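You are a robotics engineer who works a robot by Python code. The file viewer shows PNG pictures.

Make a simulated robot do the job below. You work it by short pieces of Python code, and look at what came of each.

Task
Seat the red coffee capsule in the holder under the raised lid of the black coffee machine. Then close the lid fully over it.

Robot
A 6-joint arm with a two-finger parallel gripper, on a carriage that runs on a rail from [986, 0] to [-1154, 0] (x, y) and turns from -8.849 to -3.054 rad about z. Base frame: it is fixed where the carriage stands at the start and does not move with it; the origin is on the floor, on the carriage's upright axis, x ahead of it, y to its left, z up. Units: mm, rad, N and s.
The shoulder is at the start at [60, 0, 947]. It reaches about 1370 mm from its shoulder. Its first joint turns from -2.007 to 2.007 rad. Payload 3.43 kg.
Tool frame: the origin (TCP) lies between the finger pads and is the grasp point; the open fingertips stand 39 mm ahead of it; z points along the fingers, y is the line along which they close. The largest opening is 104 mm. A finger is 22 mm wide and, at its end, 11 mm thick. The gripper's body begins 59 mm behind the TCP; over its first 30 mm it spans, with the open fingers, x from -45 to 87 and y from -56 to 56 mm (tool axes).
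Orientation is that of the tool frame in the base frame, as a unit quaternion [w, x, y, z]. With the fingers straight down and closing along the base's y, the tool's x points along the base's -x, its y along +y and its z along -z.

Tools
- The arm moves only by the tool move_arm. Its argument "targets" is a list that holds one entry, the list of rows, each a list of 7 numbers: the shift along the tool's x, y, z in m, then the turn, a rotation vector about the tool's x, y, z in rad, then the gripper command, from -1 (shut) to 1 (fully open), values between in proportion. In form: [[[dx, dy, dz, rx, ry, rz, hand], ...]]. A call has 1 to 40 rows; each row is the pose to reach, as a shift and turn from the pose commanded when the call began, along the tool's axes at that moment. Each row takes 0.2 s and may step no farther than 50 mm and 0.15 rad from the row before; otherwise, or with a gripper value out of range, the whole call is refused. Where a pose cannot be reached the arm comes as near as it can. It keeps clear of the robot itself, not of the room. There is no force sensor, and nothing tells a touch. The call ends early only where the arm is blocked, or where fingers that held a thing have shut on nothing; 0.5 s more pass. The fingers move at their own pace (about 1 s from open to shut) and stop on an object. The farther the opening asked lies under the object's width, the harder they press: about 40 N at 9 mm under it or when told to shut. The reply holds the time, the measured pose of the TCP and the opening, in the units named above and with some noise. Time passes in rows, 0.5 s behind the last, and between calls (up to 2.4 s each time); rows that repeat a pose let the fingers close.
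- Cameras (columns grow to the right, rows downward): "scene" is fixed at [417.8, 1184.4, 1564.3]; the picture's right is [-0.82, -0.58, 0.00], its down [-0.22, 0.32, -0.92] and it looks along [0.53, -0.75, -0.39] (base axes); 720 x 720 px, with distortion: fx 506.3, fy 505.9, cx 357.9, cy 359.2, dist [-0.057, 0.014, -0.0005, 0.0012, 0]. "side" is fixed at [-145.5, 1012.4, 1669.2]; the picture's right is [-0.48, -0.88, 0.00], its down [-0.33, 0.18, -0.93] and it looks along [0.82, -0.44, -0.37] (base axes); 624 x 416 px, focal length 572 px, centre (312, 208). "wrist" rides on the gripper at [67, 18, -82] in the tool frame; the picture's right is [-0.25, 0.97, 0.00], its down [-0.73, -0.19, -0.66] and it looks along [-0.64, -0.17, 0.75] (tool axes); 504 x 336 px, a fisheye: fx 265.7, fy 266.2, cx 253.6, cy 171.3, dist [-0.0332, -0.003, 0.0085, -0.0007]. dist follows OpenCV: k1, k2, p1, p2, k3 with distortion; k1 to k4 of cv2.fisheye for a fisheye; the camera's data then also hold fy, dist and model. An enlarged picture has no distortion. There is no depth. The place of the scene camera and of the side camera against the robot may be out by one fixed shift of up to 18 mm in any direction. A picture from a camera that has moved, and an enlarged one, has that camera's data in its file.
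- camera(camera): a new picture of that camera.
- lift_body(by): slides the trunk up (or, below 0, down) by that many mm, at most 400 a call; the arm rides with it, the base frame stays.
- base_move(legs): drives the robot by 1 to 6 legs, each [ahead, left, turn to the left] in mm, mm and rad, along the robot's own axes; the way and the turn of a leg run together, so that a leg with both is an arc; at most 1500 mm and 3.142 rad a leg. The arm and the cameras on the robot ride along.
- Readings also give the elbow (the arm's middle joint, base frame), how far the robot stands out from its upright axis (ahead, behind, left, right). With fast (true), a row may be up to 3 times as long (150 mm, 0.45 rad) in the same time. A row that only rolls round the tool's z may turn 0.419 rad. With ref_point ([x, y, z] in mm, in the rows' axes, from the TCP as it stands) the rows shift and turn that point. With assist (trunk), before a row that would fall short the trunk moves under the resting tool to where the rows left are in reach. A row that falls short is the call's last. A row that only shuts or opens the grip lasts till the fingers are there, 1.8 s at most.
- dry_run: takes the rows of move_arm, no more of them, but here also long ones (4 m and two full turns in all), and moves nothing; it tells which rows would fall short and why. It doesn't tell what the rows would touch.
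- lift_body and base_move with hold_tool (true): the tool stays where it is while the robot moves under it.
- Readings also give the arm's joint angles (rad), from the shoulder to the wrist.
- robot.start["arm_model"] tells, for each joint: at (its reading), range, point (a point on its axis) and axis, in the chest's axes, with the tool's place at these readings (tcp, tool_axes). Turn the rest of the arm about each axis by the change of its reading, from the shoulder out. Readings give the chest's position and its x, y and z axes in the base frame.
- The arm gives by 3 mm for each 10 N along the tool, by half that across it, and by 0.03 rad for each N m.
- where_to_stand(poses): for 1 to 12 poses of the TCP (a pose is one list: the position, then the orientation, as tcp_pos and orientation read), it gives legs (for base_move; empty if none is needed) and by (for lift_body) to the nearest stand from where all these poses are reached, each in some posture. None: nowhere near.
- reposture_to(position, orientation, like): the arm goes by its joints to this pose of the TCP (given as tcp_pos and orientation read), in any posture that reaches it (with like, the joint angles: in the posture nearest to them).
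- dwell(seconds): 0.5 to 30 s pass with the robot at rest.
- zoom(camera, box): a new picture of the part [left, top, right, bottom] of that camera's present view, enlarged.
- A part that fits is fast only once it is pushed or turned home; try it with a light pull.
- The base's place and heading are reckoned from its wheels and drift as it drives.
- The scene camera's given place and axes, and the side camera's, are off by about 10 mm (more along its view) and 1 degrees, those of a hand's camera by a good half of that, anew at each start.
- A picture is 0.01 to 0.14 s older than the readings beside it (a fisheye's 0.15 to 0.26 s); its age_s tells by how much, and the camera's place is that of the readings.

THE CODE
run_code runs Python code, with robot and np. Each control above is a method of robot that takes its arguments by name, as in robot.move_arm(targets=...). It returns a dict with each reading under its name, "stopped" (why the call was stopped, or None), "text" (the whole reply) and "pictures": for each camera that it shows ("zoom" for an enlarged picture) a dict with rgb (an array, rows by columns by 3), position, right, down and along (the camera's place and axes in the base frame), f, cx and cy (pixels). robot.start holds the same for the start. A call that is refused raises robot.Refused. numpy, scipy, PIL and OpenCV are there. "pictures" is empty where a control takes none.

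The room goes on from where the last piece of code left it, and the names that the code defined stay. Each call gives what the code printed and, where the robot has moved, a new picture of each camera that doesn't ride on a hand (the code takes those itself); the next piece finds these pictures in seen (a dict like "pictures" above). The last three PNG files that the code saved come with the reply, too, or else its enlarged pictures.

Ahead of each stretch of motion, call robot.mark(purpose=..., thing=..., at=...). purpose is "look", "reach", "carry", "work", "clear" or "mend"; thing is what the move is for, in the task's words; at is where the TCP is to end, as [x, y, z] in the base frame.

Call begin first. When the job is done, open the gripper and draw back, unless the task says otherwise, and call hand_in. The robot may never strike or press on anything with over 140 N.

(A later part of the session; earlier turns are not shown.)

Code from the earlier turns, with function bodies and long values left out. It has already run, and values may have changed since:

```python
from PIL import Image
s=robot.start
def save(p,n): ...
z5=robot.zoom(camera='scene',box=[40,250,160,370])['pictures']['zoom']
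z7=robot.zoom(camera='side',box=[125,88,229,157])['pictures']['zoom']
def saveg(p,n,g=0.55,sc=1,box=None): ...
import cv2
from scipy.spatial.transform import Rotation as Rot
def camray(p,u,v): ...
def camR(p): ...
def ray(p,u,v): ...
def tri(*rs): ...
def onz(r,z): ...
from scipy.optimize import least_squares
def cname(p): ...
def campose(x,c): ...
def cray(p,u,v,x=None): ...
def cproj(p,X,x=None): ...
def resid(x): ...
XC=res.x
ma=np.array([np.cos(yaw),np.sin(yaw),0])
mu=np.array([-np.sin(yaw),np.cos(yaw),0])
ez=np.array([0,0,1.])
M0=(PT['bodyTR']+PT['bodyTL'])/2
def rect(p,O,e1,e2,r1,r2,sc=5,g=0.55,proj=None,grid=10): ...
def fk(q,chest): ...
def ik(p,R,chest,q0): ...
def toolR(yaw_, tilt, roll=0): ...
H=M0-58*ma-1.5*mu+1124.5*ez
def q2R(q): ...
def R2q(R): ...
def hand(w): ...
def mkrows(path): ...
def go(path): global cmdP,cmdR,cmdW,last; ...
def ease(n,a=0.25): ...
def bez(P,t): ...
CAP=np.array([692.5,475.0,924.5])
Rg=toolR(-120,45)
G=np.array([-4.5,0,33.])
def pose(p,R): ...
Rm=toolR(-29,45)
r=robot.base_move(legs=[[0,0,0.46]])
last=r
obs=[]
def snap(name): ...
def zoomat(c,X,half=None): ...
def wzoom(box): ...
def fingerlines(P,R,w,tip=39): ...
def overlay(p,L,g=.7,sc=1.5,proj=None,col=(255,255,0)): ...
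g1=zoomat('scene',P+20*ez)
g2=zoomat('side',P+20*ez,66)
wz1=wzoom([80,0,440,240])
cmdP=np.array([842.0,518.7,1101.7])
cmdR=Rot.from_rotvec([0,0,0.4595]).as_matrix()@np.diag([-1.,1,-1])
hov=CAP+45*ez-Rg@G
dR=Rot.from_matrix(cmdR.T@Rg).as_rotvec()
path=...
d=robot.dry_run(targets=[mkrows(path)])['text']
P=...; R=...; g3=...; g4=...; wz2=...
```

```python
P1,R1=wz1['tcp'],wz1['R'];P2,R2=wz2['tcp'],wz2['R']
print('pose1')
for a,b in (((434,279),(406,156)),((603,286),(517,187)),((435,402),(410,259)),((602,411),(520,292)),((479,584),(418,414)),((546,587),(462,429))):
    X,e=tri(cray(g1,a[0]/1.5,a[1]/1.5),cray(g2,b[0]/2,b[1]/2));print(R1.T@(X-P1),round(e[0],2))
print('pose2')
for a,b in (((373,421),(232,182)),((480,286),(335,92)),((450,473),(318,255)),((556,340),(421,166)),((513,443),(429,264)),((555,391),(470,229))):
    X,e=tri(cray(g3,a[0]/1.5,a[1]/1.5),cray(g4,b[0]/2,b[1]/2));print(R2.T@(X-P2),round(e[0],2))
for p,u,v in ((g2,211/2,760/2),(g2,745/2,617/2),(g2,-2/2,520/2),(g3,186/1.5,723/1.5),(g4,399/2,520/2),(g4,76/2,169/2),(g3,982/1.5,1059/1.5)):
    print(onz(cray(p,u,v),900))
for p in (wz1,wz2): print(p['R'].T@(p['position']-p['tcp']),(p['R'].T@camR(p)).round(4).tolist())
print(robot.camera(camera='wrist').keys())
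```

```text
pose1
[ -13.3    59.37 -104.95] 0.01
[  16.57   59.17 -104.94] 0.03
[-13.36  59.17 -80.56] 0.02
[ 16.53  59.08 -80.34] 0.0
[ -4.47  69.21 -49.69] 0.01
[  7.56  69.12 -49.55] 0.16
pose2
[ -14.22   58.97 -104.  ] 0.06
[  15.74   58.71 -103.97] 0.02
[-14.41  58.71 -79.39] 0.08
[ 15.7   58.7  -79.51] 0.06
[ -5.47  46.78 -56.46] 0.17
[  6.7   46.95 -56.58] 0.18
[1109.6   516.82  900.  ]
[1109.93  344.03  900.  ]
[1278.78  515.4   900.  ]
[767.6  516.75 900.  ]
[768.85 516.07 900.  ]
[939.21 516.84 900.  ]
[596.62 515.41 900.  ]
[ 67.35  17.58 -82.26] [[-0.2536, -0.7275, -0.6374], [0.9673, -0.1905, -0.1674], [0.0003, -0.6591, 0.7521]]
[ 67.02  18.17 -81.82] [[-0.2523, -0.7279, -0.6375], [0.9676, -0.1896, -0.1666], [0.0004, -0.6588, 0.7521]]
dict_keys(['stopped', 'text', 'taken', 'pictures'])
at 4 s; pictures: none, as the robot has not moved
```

```python
WP0=np.array([67.1,17.8,-82.1]);WR0=Rot.from_matrix(np.array([[-0.253,-0.7277,-0.6375],[0.9675,-0.190,-0.167],[0.0003,-0.659,0.7521]])).as_matrix()
def wpose(x): return WP0+x[:3],Rot.from_rotvec(x[3:6]).as_matrix()@WR0
def tproj(p,Xt,x=None):
    o,R=wpose(XW if x is None else x);q=(np.array(Xt)-o)@R
    return np.stack([p['cx']+p['f']*q[...,0]/q[...,2],p['cy']+p['f']*q[...,1]/q[...,2]],-1)
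def wproj(p,X,x=None): return tproj(p,(np.array(X)-p['tcp'])@p['R'],x)
def tray(p,u,v):
    o,R=wpose(XW);return o,R@camray(p,u,v)
def wray(p,u,v):
    o,d=tray(p,u,v);return p['tcp']+p['R']@o,p['R']@d
def redcontour(p):
    a=np.asarray(p['rgb']).astype(float);m=cv2.GaussianBlur(a[...,0]/(a[...,1]+a[...,2]+8),(0,0),1)
    m=(cv2.resize(m,None,fx=4,fy=4,interpolation=cv2.INTER_LINEAR)>0.88).astype('uint8')
    c=max(cv2.findContours(m,cv2.RETR_EXTERNAL,cv2.CHAIN_APPROX_NONE)[0],key=cv2.contourArea)[:,0,:]
    return (c[::20]+0.5)/4
cc=redcontour(wz2)
grid=[((491,234),(768.1,516.5)),((66,110),(767.9,343.7)),((835,334),(768.1,687.3)),((432,568),(939,516.6)),((157,517),(939,343.8)),((671,613),(939,687.3)),((404,735),(1109.7,516.7))]
def wres(x):
    off=x[6:9];tip=x[9];hw=x[10];r=[x[:3]/4,x[3:6]/0.008,off/3,[(hw-11)/0.5]]
    for uv,X in grid: r.append((wproj(wz1,np.r_[X,900]+off,x)-np.array(uv)/2)/0.7)
    for uv,X in (((279,561),(hw,-52,39)),((315,621),(-hw,-52,39)),((656,468),(hw,52,39)),((657,541),(-hw,52,39))): r.append((tproj(wz1,X,x)-np.array(uv)/2)/0.6)
    for uv,X in (((186,514),(hw,-30.1,tip)),((265,677),(-hw,-30.1,tip)),((788,368),(hw,30.1,tip))): r.append((tproj(wz2,X,x)-np.array(uv)/2)/1.2)
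    o,Rw=wpose(x);D=np.array([camray(wz2,*c) for c in cc])@Rw.T@R2.T;O=P2+R2@o;z=925.7+off[2]
    Y=O+D*((z-O[2])/D[:,2])[:,None]
    r.append((np.linalg.norm(Y[:,:2]-x[11:13],axis=1)-x[13])/1.0);r.append((x[11:13]-CAP[:2]-off[:2])/1.0);r.append([(x[13]-21.8)/0.2])
    return np.concatenate(r)
res=least_squares(wres,np.r_[np.zeros(9),31,11,CAP[:2],22],x_scale=[1,1,1,.01,.01,.01]+[1]*8);XW=res.x
print(XW.round(4).tolist());print(res.fun[:38],res.fun[-3:])
capR=np.r_[XW[11:13],925.7+XW[8]]
print('capsule top in tool',R2.T@(capR-P2),' by fixed cams',R2.T@(np.r_[CAP[:2],925.7]-P2)-[0.7,2.7,0.3])
```

```text
[-5.3516, 0.2739, -3.0383, -0.0034, 0.006, -0.0062, 3.6018, -1.6883, -1.6112, 30.9432, 10.5074, 693.7943, 474.1599, 21.7252]
[-1.34  0.07 -0.76 -0.43  0.75 -0.77  1.2  -0.56 -0.54 -0.99  1.85 -0.6   0.02 -0.49 -1.89 -2.33  1.39  1.14  0.12  0.6  -0.55  0.56  0.28  0.97  0.37 -0.61
 -1.34 -1.43  0.89 -0.81  0.64  1.37  1.11 -0.04  0.75  0.7  -2.    0.75] [-2.31  0.85 -0.37]
capsule top in tool [-36.7   -2.93  66.67]  by fixed cams [-36.31  -4.09  65.18]
at 4 s; pictures: none, as the robot has not moved
```

```python
def tipz(w): return 20+19*w/104
G=np.array([-4.3,0,21.8])
rim=P2+R2@np.array([-36.5,-3.2,65.9])-1.2*ez
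dP=rim-(P2+R2@G);print(dP)
P_=cmdP.copy()
go([(bez([P_,P_+dP*[1,1,.4],P_+dP],t),cmdR,60-7*t) for t in ease(5,.35)])
P,R=np.array(last['tcp_pos']),q2R(last['orientation']);wd=last['grip_width']
g5=zoomat('scene',P-15*ez);g6=zoomat('side',P-15*ez,52)
def circ(C,r,e1=np.array([1.,0,0]),e2=np.array([0,1.,0]),n=32):
    a=np.linspace(0,2*np.pi,n+1);X=C+r*(np.cos(a)[:,None]*e1+np.sin(a)[:,None]*e2);return list(zip(X[:-1],X[1:]))
Image.fromarray(overlay(g5,fingerlines(P+R@[.7,2.7,.3],R,wd,tipz(wd)))).save('a.png');Image.fromarray(overlay(g6,fingerlines(P+R@[.7,2.7,.3],R,wd,tipz(wd)),sc=2)).save('b.png')
wz3=wzoom([160,30,340,210]);Image.fromarray(overlay(wz3,fingerlines(P,R,wd,tipz(wd))+circ(P+R@G+1.2*ez,22),sc=2,proj=wproj)).save('c.png')
```

```text
[ -1.54  -9.06 -55.12]
rows 5 max step 17.2 0
time: 5.8
tcp_pos: [699.9, 483.8, 941.2]
orientation: [-0.334, -0.46, 0.8, -0.192]
grip_width: 52.0
joint angles: [-0.225, 0.864, 0.0, 1.424, -0.255, 1.607, -0.271]
elbow: [486.4, 376.7, 1359.4]
joints allow a turn about the tool's z of: [3.142, -2.618]
trunk travel left (down, up): [-562.0, 428.0]
robot x, y, heading: [0.7, 2.6, 0.459]
stands out: [1150.0, 1300.0, 735.0, 660.0]
chest position: [0.1, -1.6, 947.5]
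chest axes: [[0.8961, 0.4438, 0.0], [-0.4438, 0.8961, 0.0], [0.0, 0.0, 1.0]]
err [-1.14  0.4   0.3 ] [-0.0048, 0.0029, -0.0036]
at 6 s; pictures: scene, side, a.png, b.png, c.png
```

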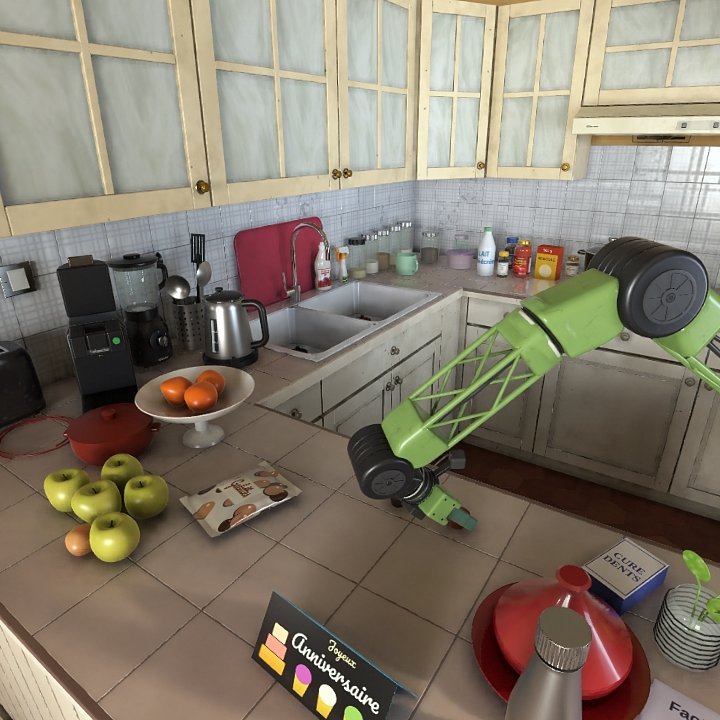

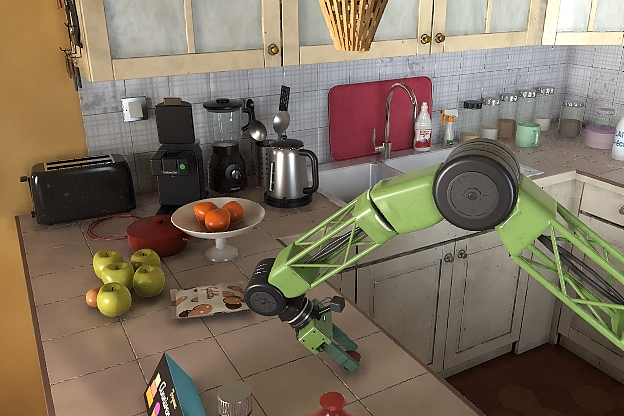

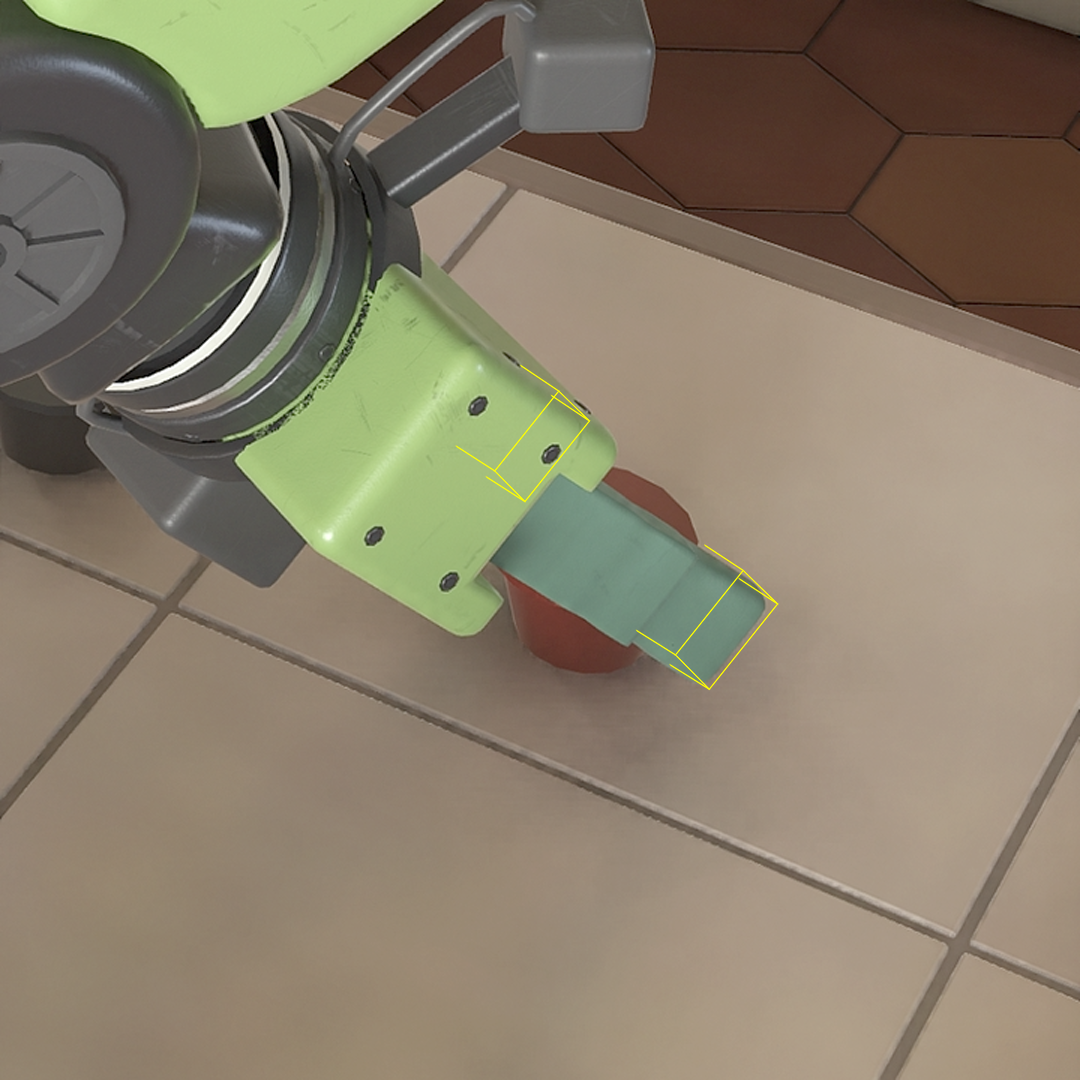

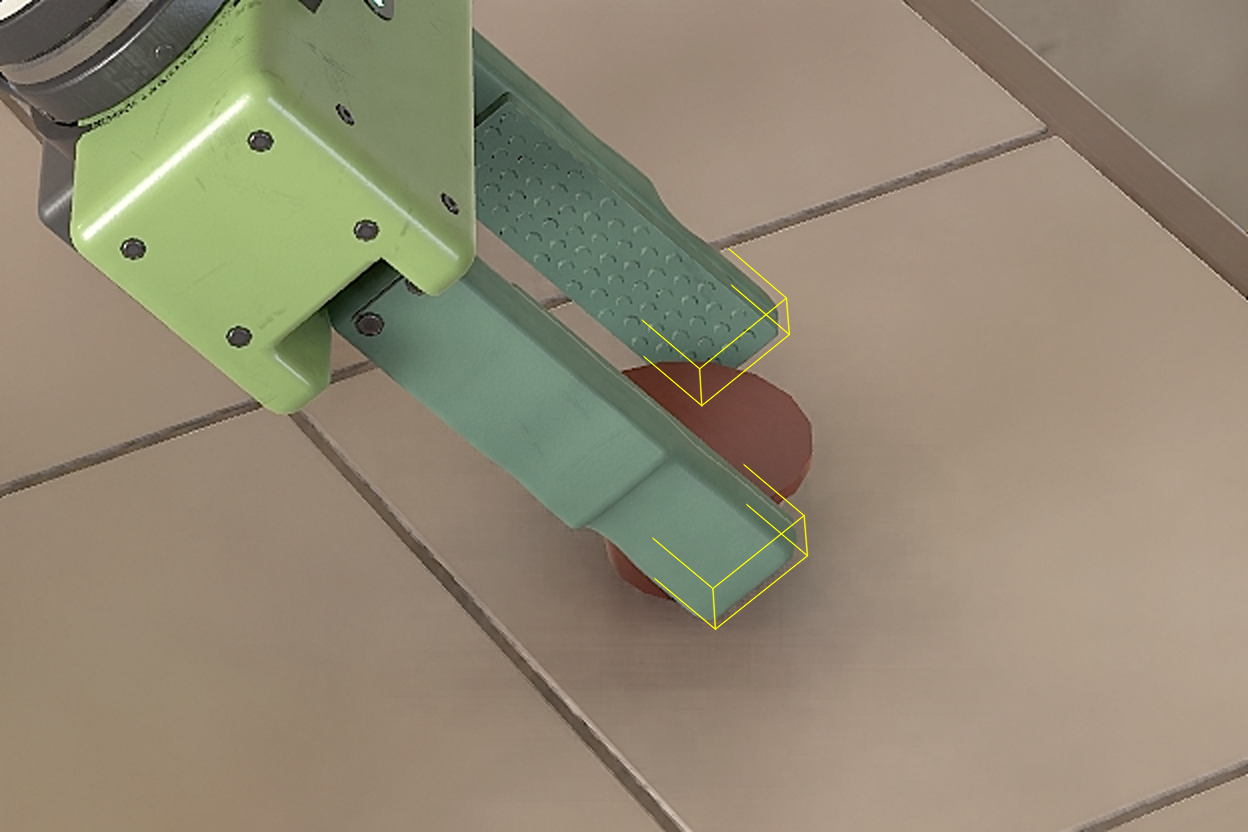

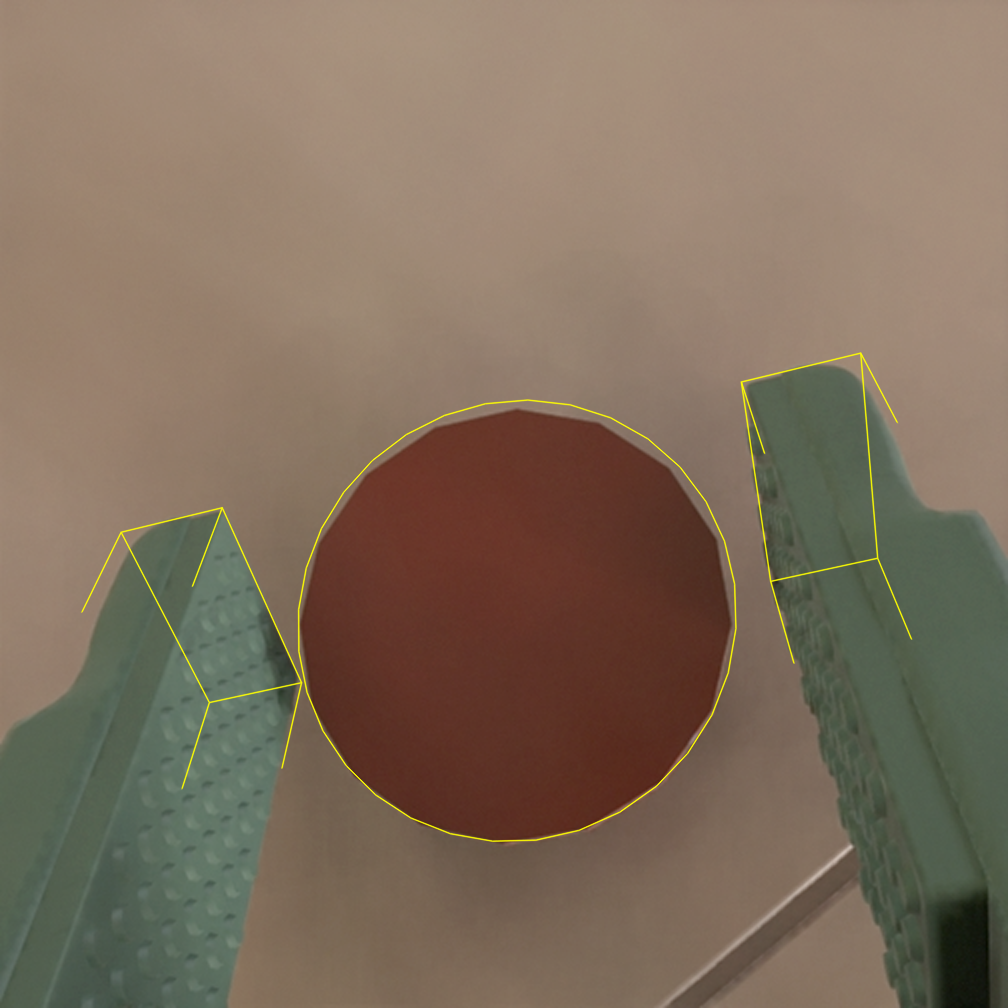

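```python
go([(cmdP,cmdR,38.5)])
P,R=np.array(last['tcp_pos']),q2R(last['orientation']);wd=last['grip_width']
g6=zoomat('side',P-15*ez,52)
Image.fromarray(overlay(g6,[],sc=2)).save('b.png')
wz4=wzoom([160,30,340,210]);Image.fromarray(overlay(wz4,circ(P+R@G+1.2*ez,22),sc=2,proj=wproj)).save('c.png')
```

```text
rows 1 max step 0 0
time: 6.6
tcp_pos: [699.9, 483.7, 941.3]
orientation: [-0.334, -0.46, 0.8, -0.192]
grip_width: 43.7
joint angles: [-0.225, 0.864, 0.0, 1.424, -0.255, 1.607, -0.271]
elbow: [486.4, 376.7, 1359.4]
joints allow a turn about the tool's z of: [3.142, -2.618]
trunk travel left (down, up): [-562.0, 428.0]
robot x, y, heading: [0.7, 2.6, 0.459]
stands out: [1150.0, 1300.0, 735.0, 660.0]
chest position: [-0.0, -1.6, 947.5]
chest axes: [[0.8961, 0.4438, 0.0], [-0.4438, 0.8961, 0.0], [0.0, 0.0, 1.0]]
err [-1.14  0.3   0.4 ] [-0.0048, 0.0029, -0.0036]
at 7 s; pictures: scene, side, b.png, c.png
```

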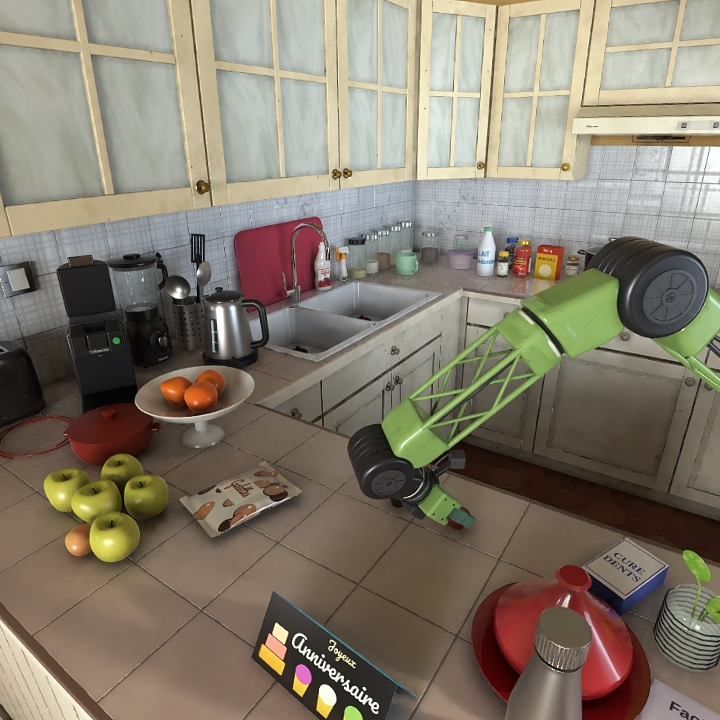

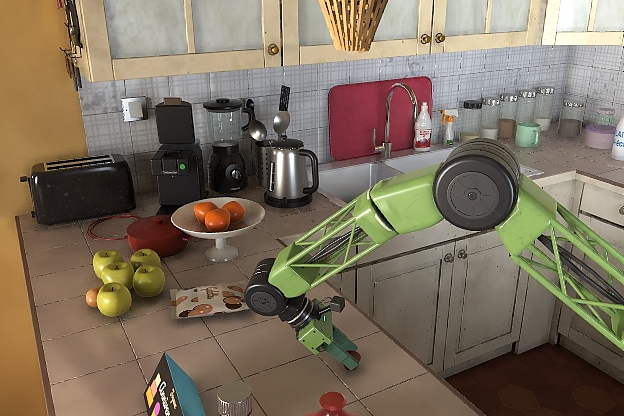

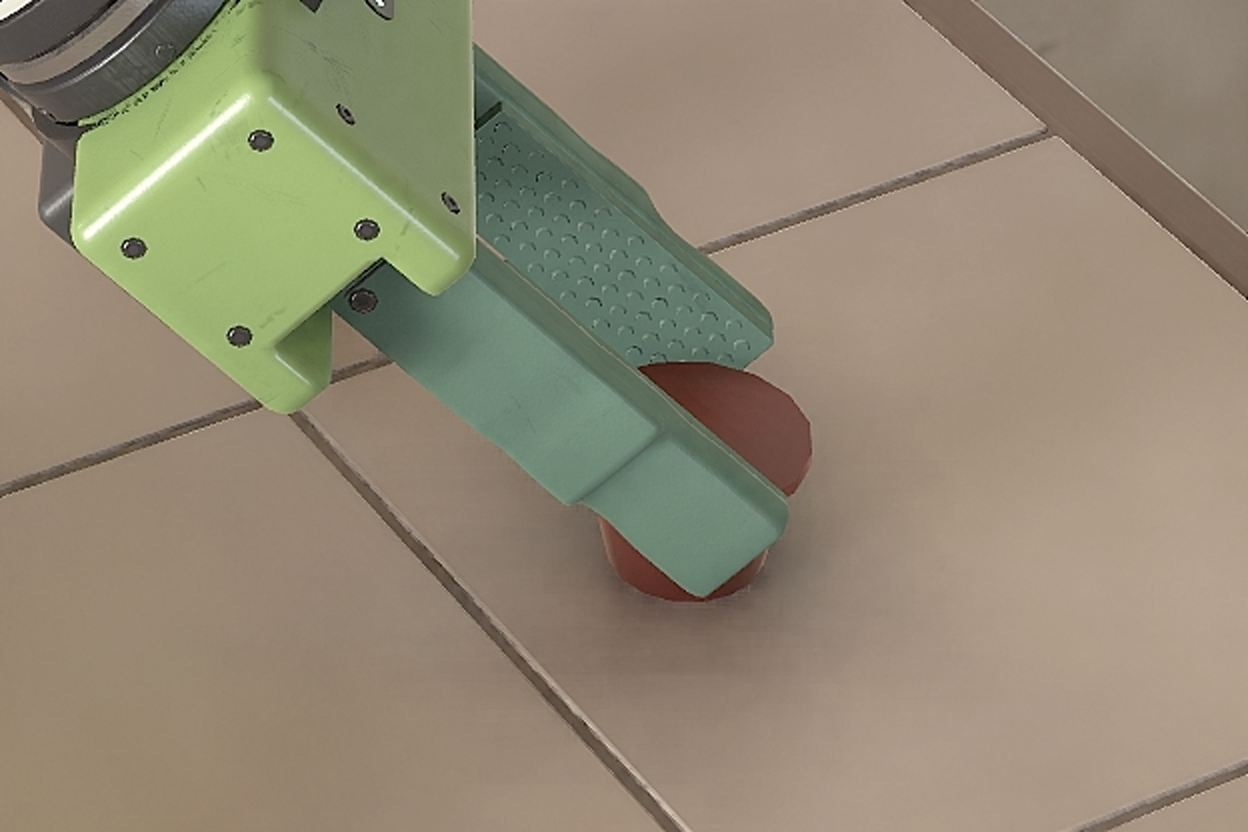

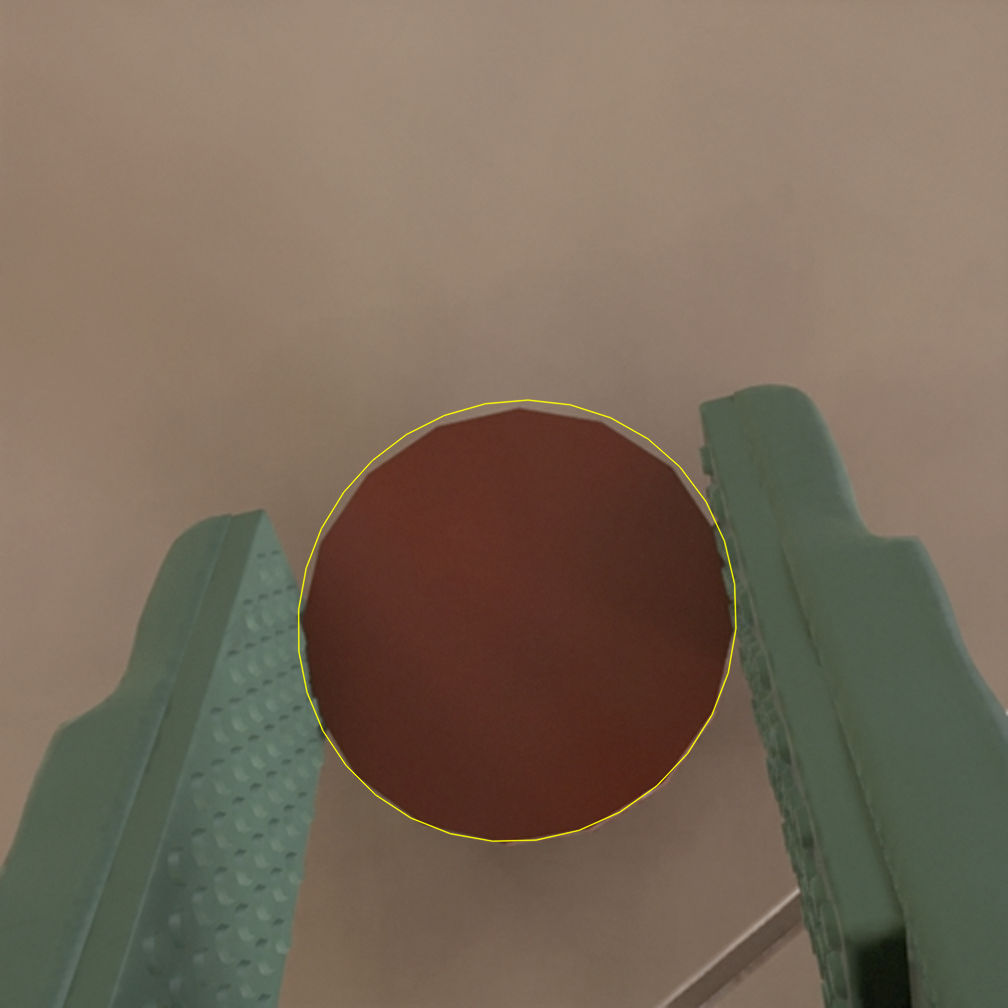

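```python
def toM(X): return np.array([(X-M0)@ma,(X-M0)@mu,X[2]])
def frM(v): return M0+v[0]*ma+v[1]*mu+v[2]*ez
beta=np.radians(7);er=np.cos(beta)*ez-np.sin(beta)*ma;en=np.cos(beta)*ma+np.sin(beta)*ez
O=frM([20,0,1268.5])
Image.fromarray(np.hstack([rect(p,O,-mu,-en,(-75,75),(-90,20)) for p in (z5,z7)])).save('a.png')
Image.fromarray(np.hstack([rect(p,O,-mu,-er,(-75,75),(-40,150)) for p in (z5,z7)])).save('b.png')
def ikb(p,R,bx,hd,q0,cz=947.5):
    Rb=Rot.from_rotvec([0,0,hd]).as_matrix();c=np.array([bx,-1,0])
    q,e=ik(Rb.T@(p-c),Rb.T@R,[0,0,cz],q0);fr=fk(q,[0,0,cz])[2]
    return q,e,{i:(Rb@a+c,Rb@b) for i,(a,b) in fr.items()}
for bx in (720,800,880):
    q,e,fr=ikb(H+12*ez-Rm@G,Rm,bx,.46,[-.3,.7,0,1.2,-.86,1.1,-1.45]);print(bx,'place',q,fr[3][0])
    for yw in (-10,0,10,20):
        R=toolR(yw,82,50);q2,e,fr=ikb(frM([45,-20,1293])-R[:,2]*10,R,bx,.46,q);print('   ',yw,q2,round(e,4),fr[5][0],fr[3][0])
```

```text
720 place [-0.22  0.78  0.    1.1  -0.84  1.08 -1.61] [1175.81  353.34 1404.84]
    -10 [-0.13  0.68  0.    1.28 -1.78  0.77 -0.28] 0.0 [1531.78  531.89 1324.23] [1163.27  285.78 1456.22]
    0 [-0.09  0.64  0.    1.36 -1.97  0.6  -0.13] 0.0 [1528.4   493.31 1324.23] [1156.18  262.63 1472.65]
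    10 [-0.06  0.62  0.    1.41 -2.28  0.45  0.11] 0.0 [1531.78  454.72 1324.23] [1154.01  240.89 1483.47]
    20 [-0.01  0.6   0.    1.43 -2.78  0.35  0.54] 0.0 [1541.8   417.3  1324.23] [1156.93  221.04 1488.97]
800 place [-0.28  0.68  0.    1.31 -0.88  1.05 -1.47] [1202.08  343.34 1453.39]
    -10 [-0.18  0.58  0.    1.48 -1.83  0.84 -0.17] 0.0 [1531.78  531.89 1324.23] [1188.6   275.65 1498.47]
    0 [-0.15  0.55  0.    1.54 -2.04  0.68 -0.03] 0.0 [1528.4   493.31 1324.23] [1181.35  252.73 1512.57]
    10 [-0.1   0.52  0.    1.59 -2.33  0.54  0.19] 0.0 [1531.78  454.72 1324.23] [1178.7   231.28 1522.23]
    20 [-0.06  0.51  0.    1.62 -2.75  0.44  0.54] 0.0 [1541.8   417.3  1324.23] [1180.91  211.88 1527.57]
880 place [-0.34  0.6   0.    1.48 -0.91  1.04 -1.35] [1231.28  333.66 1490.45]
    -10 [-0.24  0.5   0.    1.64 -1.85  0.92 -0.09] 0.0 [1531.78  531.89 1324.23] [1216.34  264.86 1531.55]
    0 [-0.21  0.46  0.    1.7  -2.05  0.76  0.04] 0.0 [1528.4   493.31 1324.23] [1208.66  241.84 1544.05]
    10 [-0.16  0.44  0.    1.75 -2.33  0.63  0.23] 0.0 [1531.78  454.72 1324.23] [1205.26  220.45 1552.91]
    20 [-0.11  0.42  0.    1.78 -2.69  0.53  0.51] 0.0 [1541.8   417.3  1324.23] [1206.51  201.34 1558.17]
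at 7 s; pictures: a.png, b.png
```

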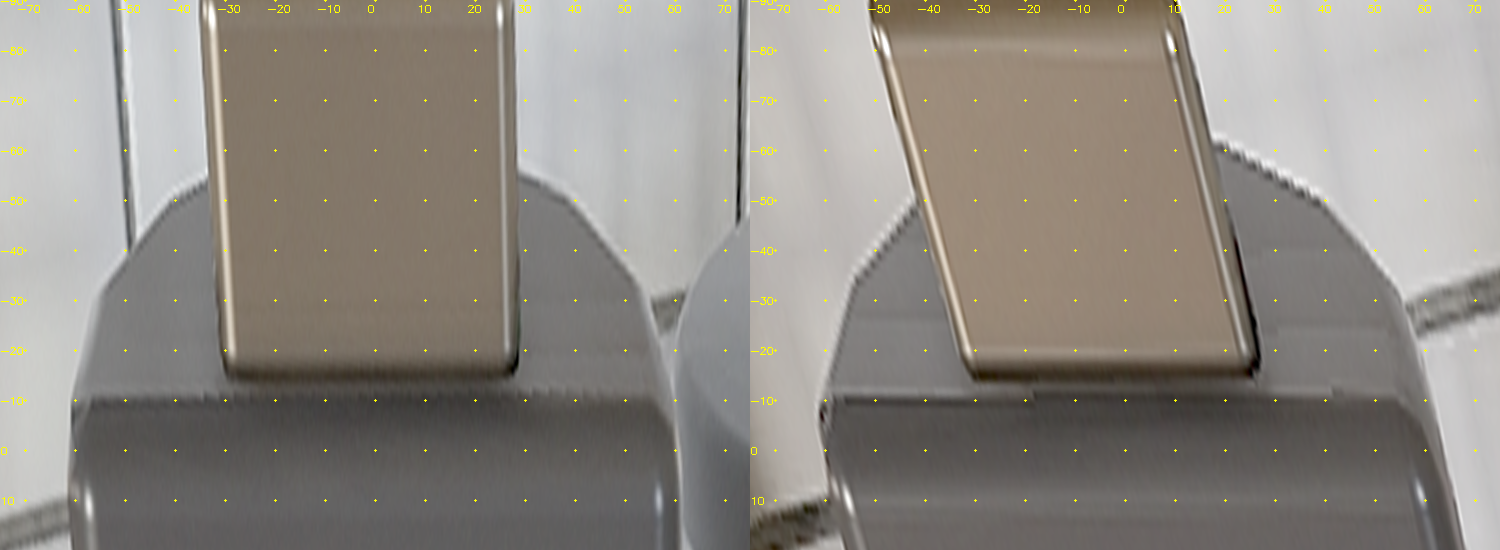

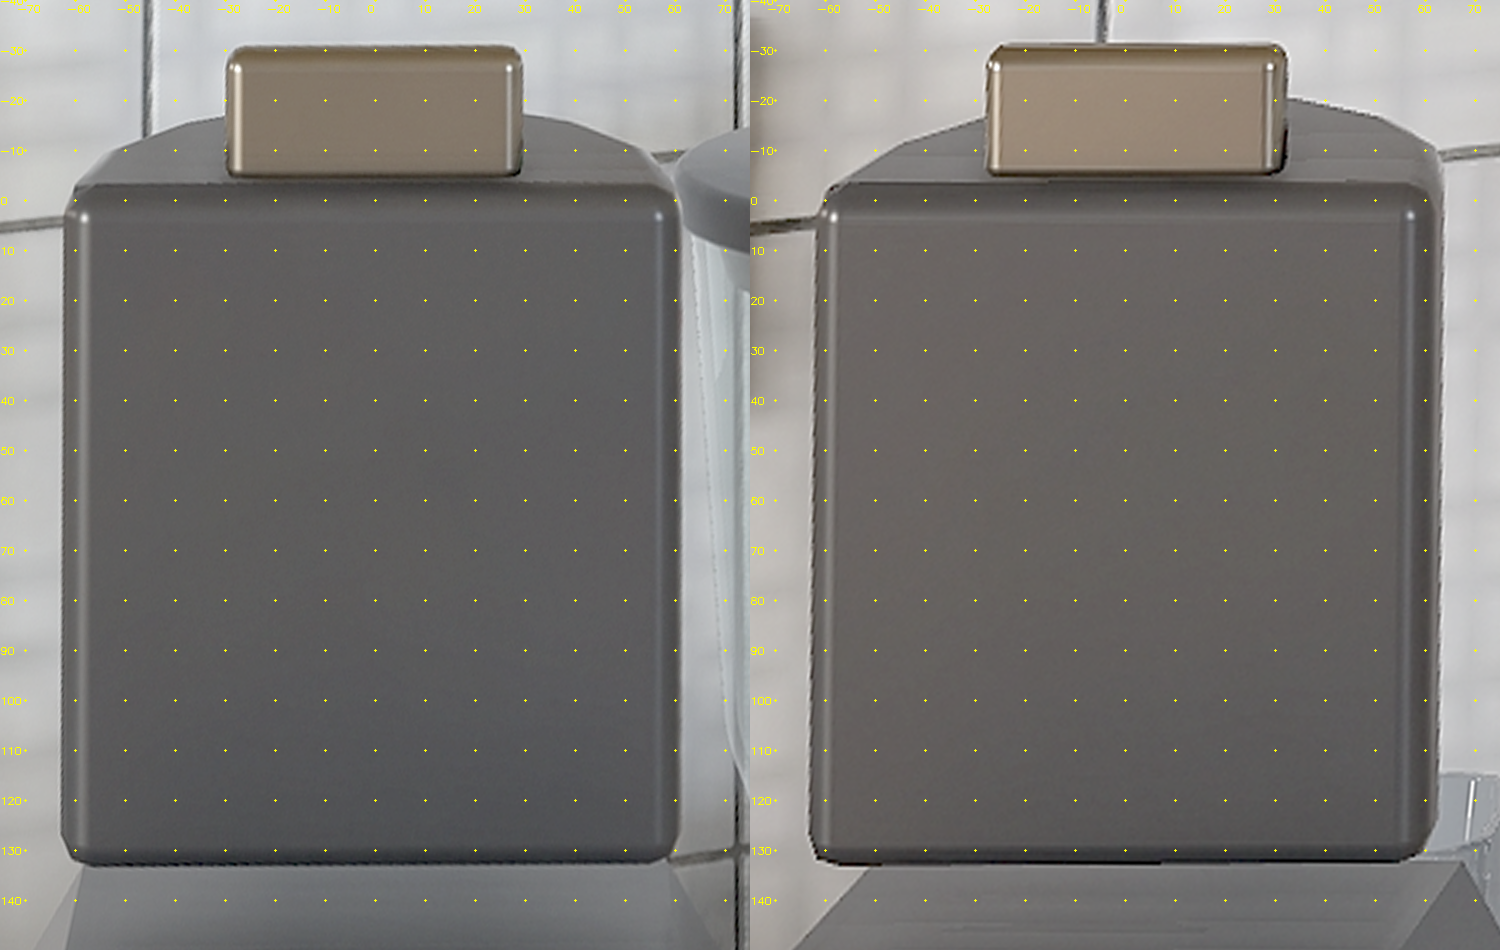

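```python
robot.mark(purpose='carry',thing='red coffee capsule',at=[float(v) for v in H+11*ez-Rm@G])
C0=cmdP+cmdR@G;C1=np.array([750,525,1172.])
path=[]
for t in ease(17,.22):
    sft=np.clip((t-0.06)/0.94,0,1)
    R=toolR(-120+91*sft,45);path.append((bez([C0,C0+140*ez,C1],t)-R@G,R,38.5))
d=robot.dry_run(targets=[mkrows(path)])['text'];print(d)
if d.startswith('every'):
    go(path)
    P,R=np.array(last['tcp_pos']),q2R(last['orientation']);wd=last['grip_width']
    g7=zoomat('scene',P);g8=zoomat('side',P-5*ez,66)
    L=circ(P+R@G+1.2*ez,22)+circ(P+R@G-24.5*ez,13.5)
    Image.fromarray(overlay(g7,L)).save('a.png');Image.fromarray(overlay(g8,L,sc=2)).save('b.png')
    wz5=wzoom([160,30,340,210]);Image.fromarray(overlay(wz5,circ(P+R@G+1.2*ez,22),sc=2,proj=wproj)).save('c.png')
```

```text
rows 17 max step 20.3 0.127
every row is in reach
rows 17 max step 20.3 0.127
time: 10.5
tcp_pos: [737.7, 532.5, 1190.3]
orientation: [0.096, 0.893, -0.232, 0.372]
grip_width: 43.7
joint angles: [-0.351, 0.508, 0.0, 1.576, -0.918, 1.047, -1.342]
elbow: [313.3, 301.9, 1527.7]
joints allow a turn about the tool's z of: [4.363, -1.571]
trunk travel left (down, up): [-562.0, 428.0]
robot x, y, heading: [0.7, 2.6, 0.46]
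stands out: [1150.0, 1300.0, 735.0, 660.0]
chest position: [0.1, -1.6, 947.5]
chest axes: [[0.8961, 0.4439, -0.0001], [-0.4439, 0.8961, 0.0], [0.0001, 0.0001, 1.0]]
err [-1.48  1.5  -0.16] [-0.0008, -0.0038, -0.0017]
at 10 s; pictures: scene, side, a.png, b.png, c.png
```

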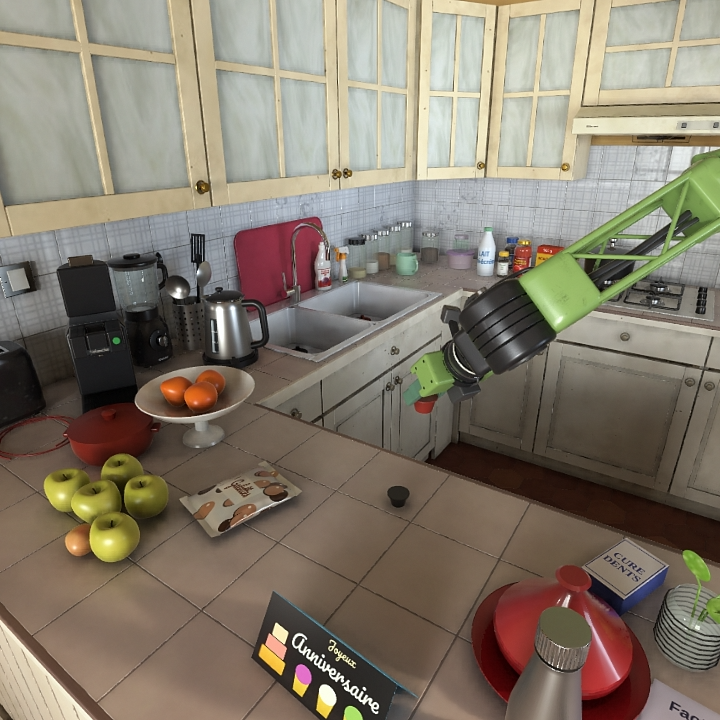

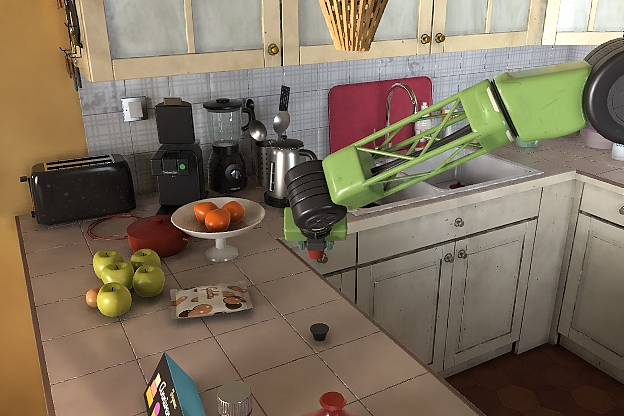

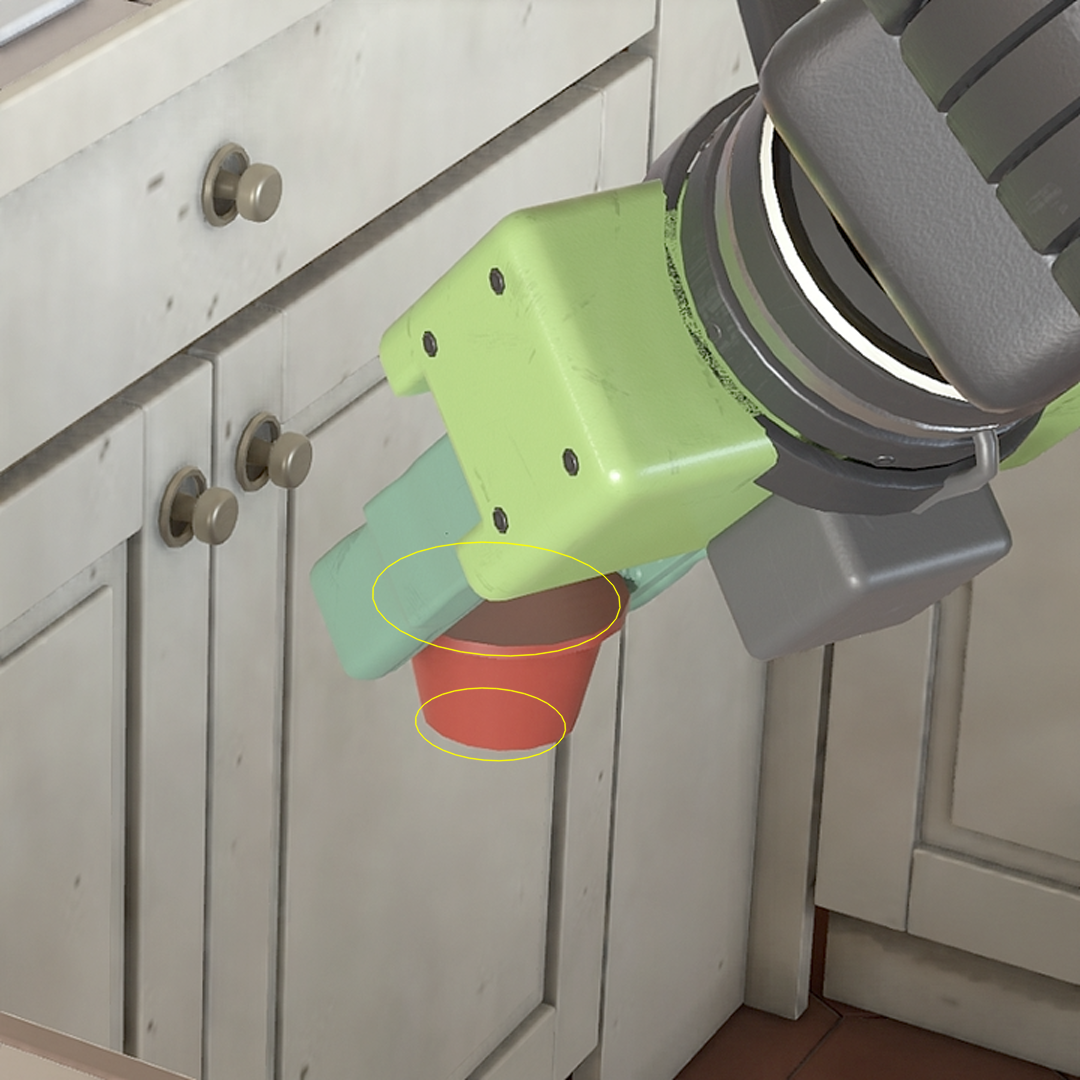

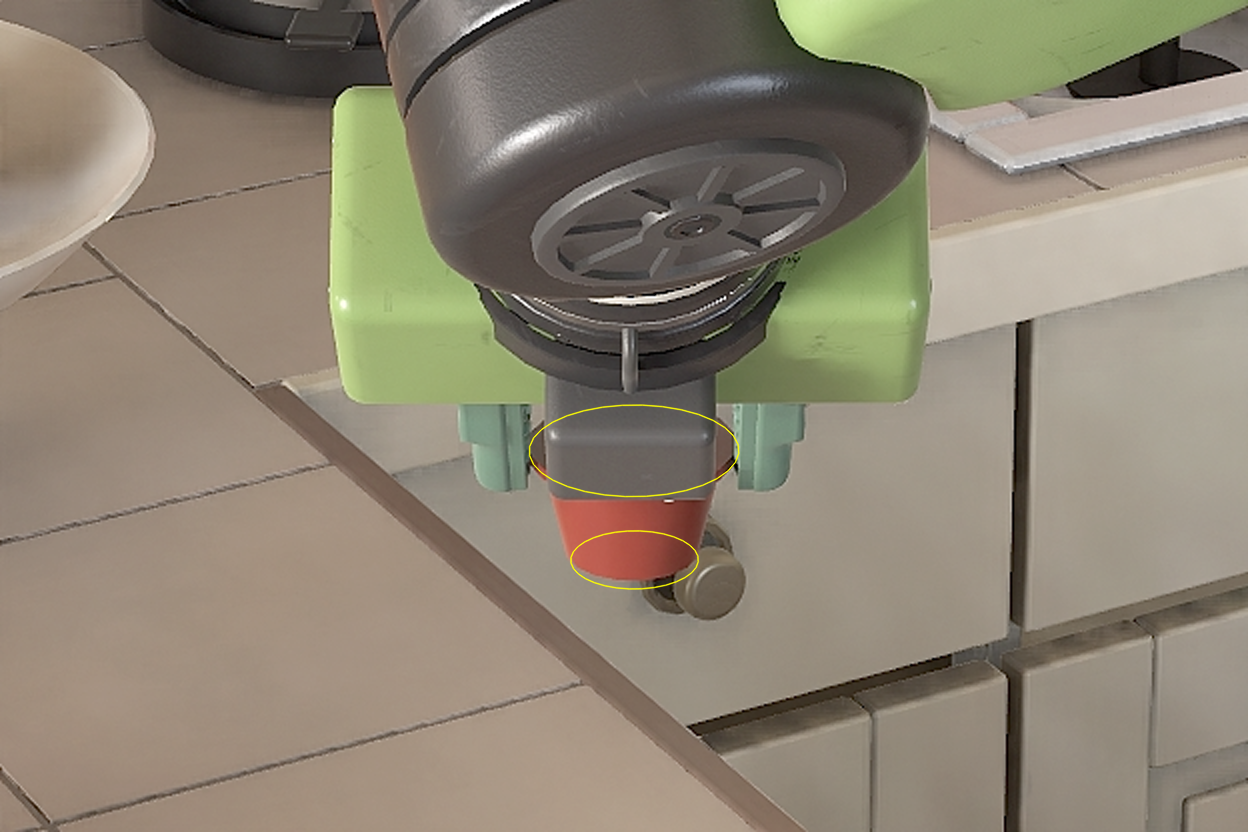

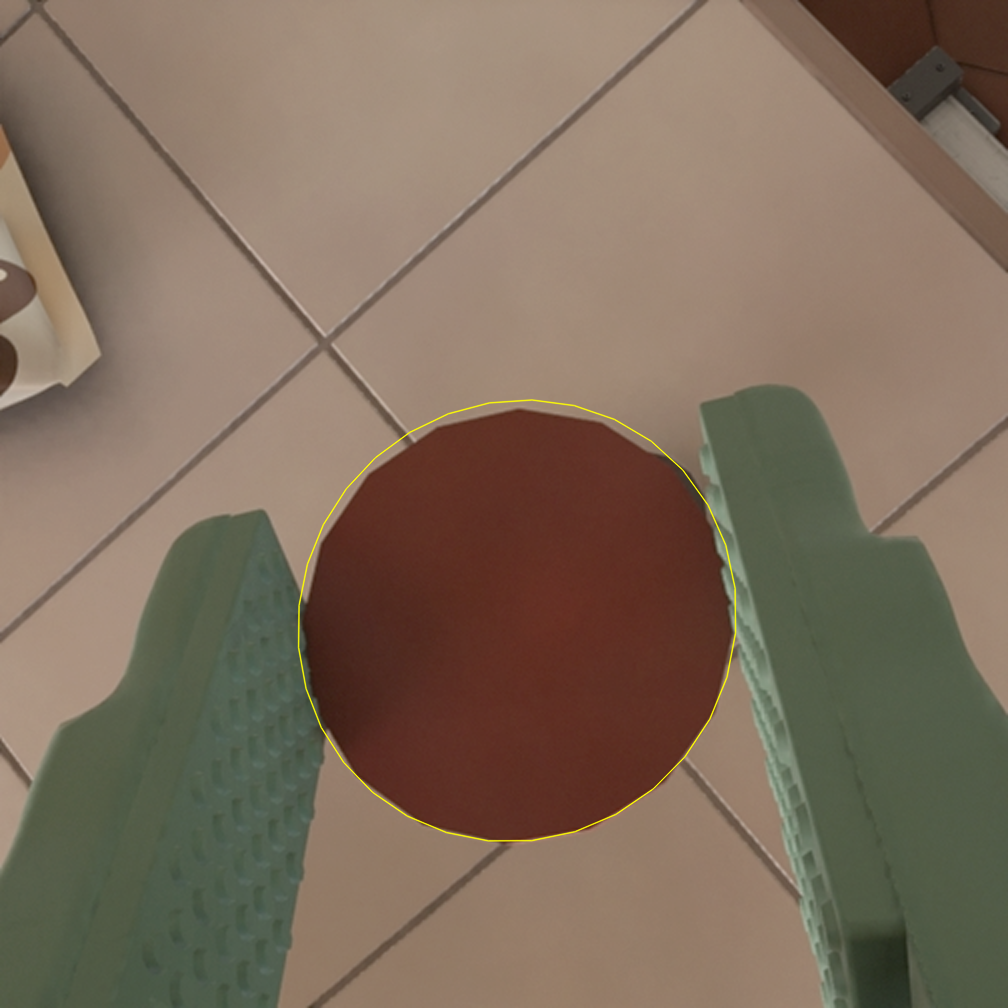

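```python
Pb=np.array(last['tcp_pos']);b0=np.array(last['robot x, y, heading'])
last=robot.base_move(legs=[[760*np.cos(.46),-760*np.sin(.46),0]]);print(last['text'])
P,R=np.array(last['tcp_pos']),q2R(last['orientation'])
cmdP=cmdP+(P-Pb)
w6=snap('a.png')
wz6=wzoom([60,0,300,200]);saveg(wz6,'b.png',g=.55,sc=2)
g9=zoomat('side',P-5*ez,66);Image.fromarray(overlay(g9,circ(P+R@G+1.2*ez,22)+circ(P+R@G-24.5*ez,13.5),sc=2)).save('c.png')
```

```text
time: 14.7
tcp_pos: [1495.0, 533.8, 1191.5]
orientation: [0.096, 0.894, -0.231, 0.372]
grip_width: 43.7
joint angles: [-0.351, 0.508, 0.0, 1.576, -0.918, 1.047, -1.342]
elbow: [1070.6, 299.2, 1527.1]
trunk travel left (down, up): [-562.0, 428.0]
robot x, y, heading: [758.3, 4.5, 0.462]
stands out: [939.0, 1978.0, 1074.0, 325.0]
chest position: [758.5, 0.3, 947.8]
chest axes: [[0.8954, 0.4453, -0.0001], [-0.4453, 0.8954, 0.0], [0.0001, 0.0, 1.0]]
1 [1477.1  523.8 1297.1] [ 0.16  0.1  -0.98]
at 15 s; pictures: scene, side, a.png, b.png, c.png
```

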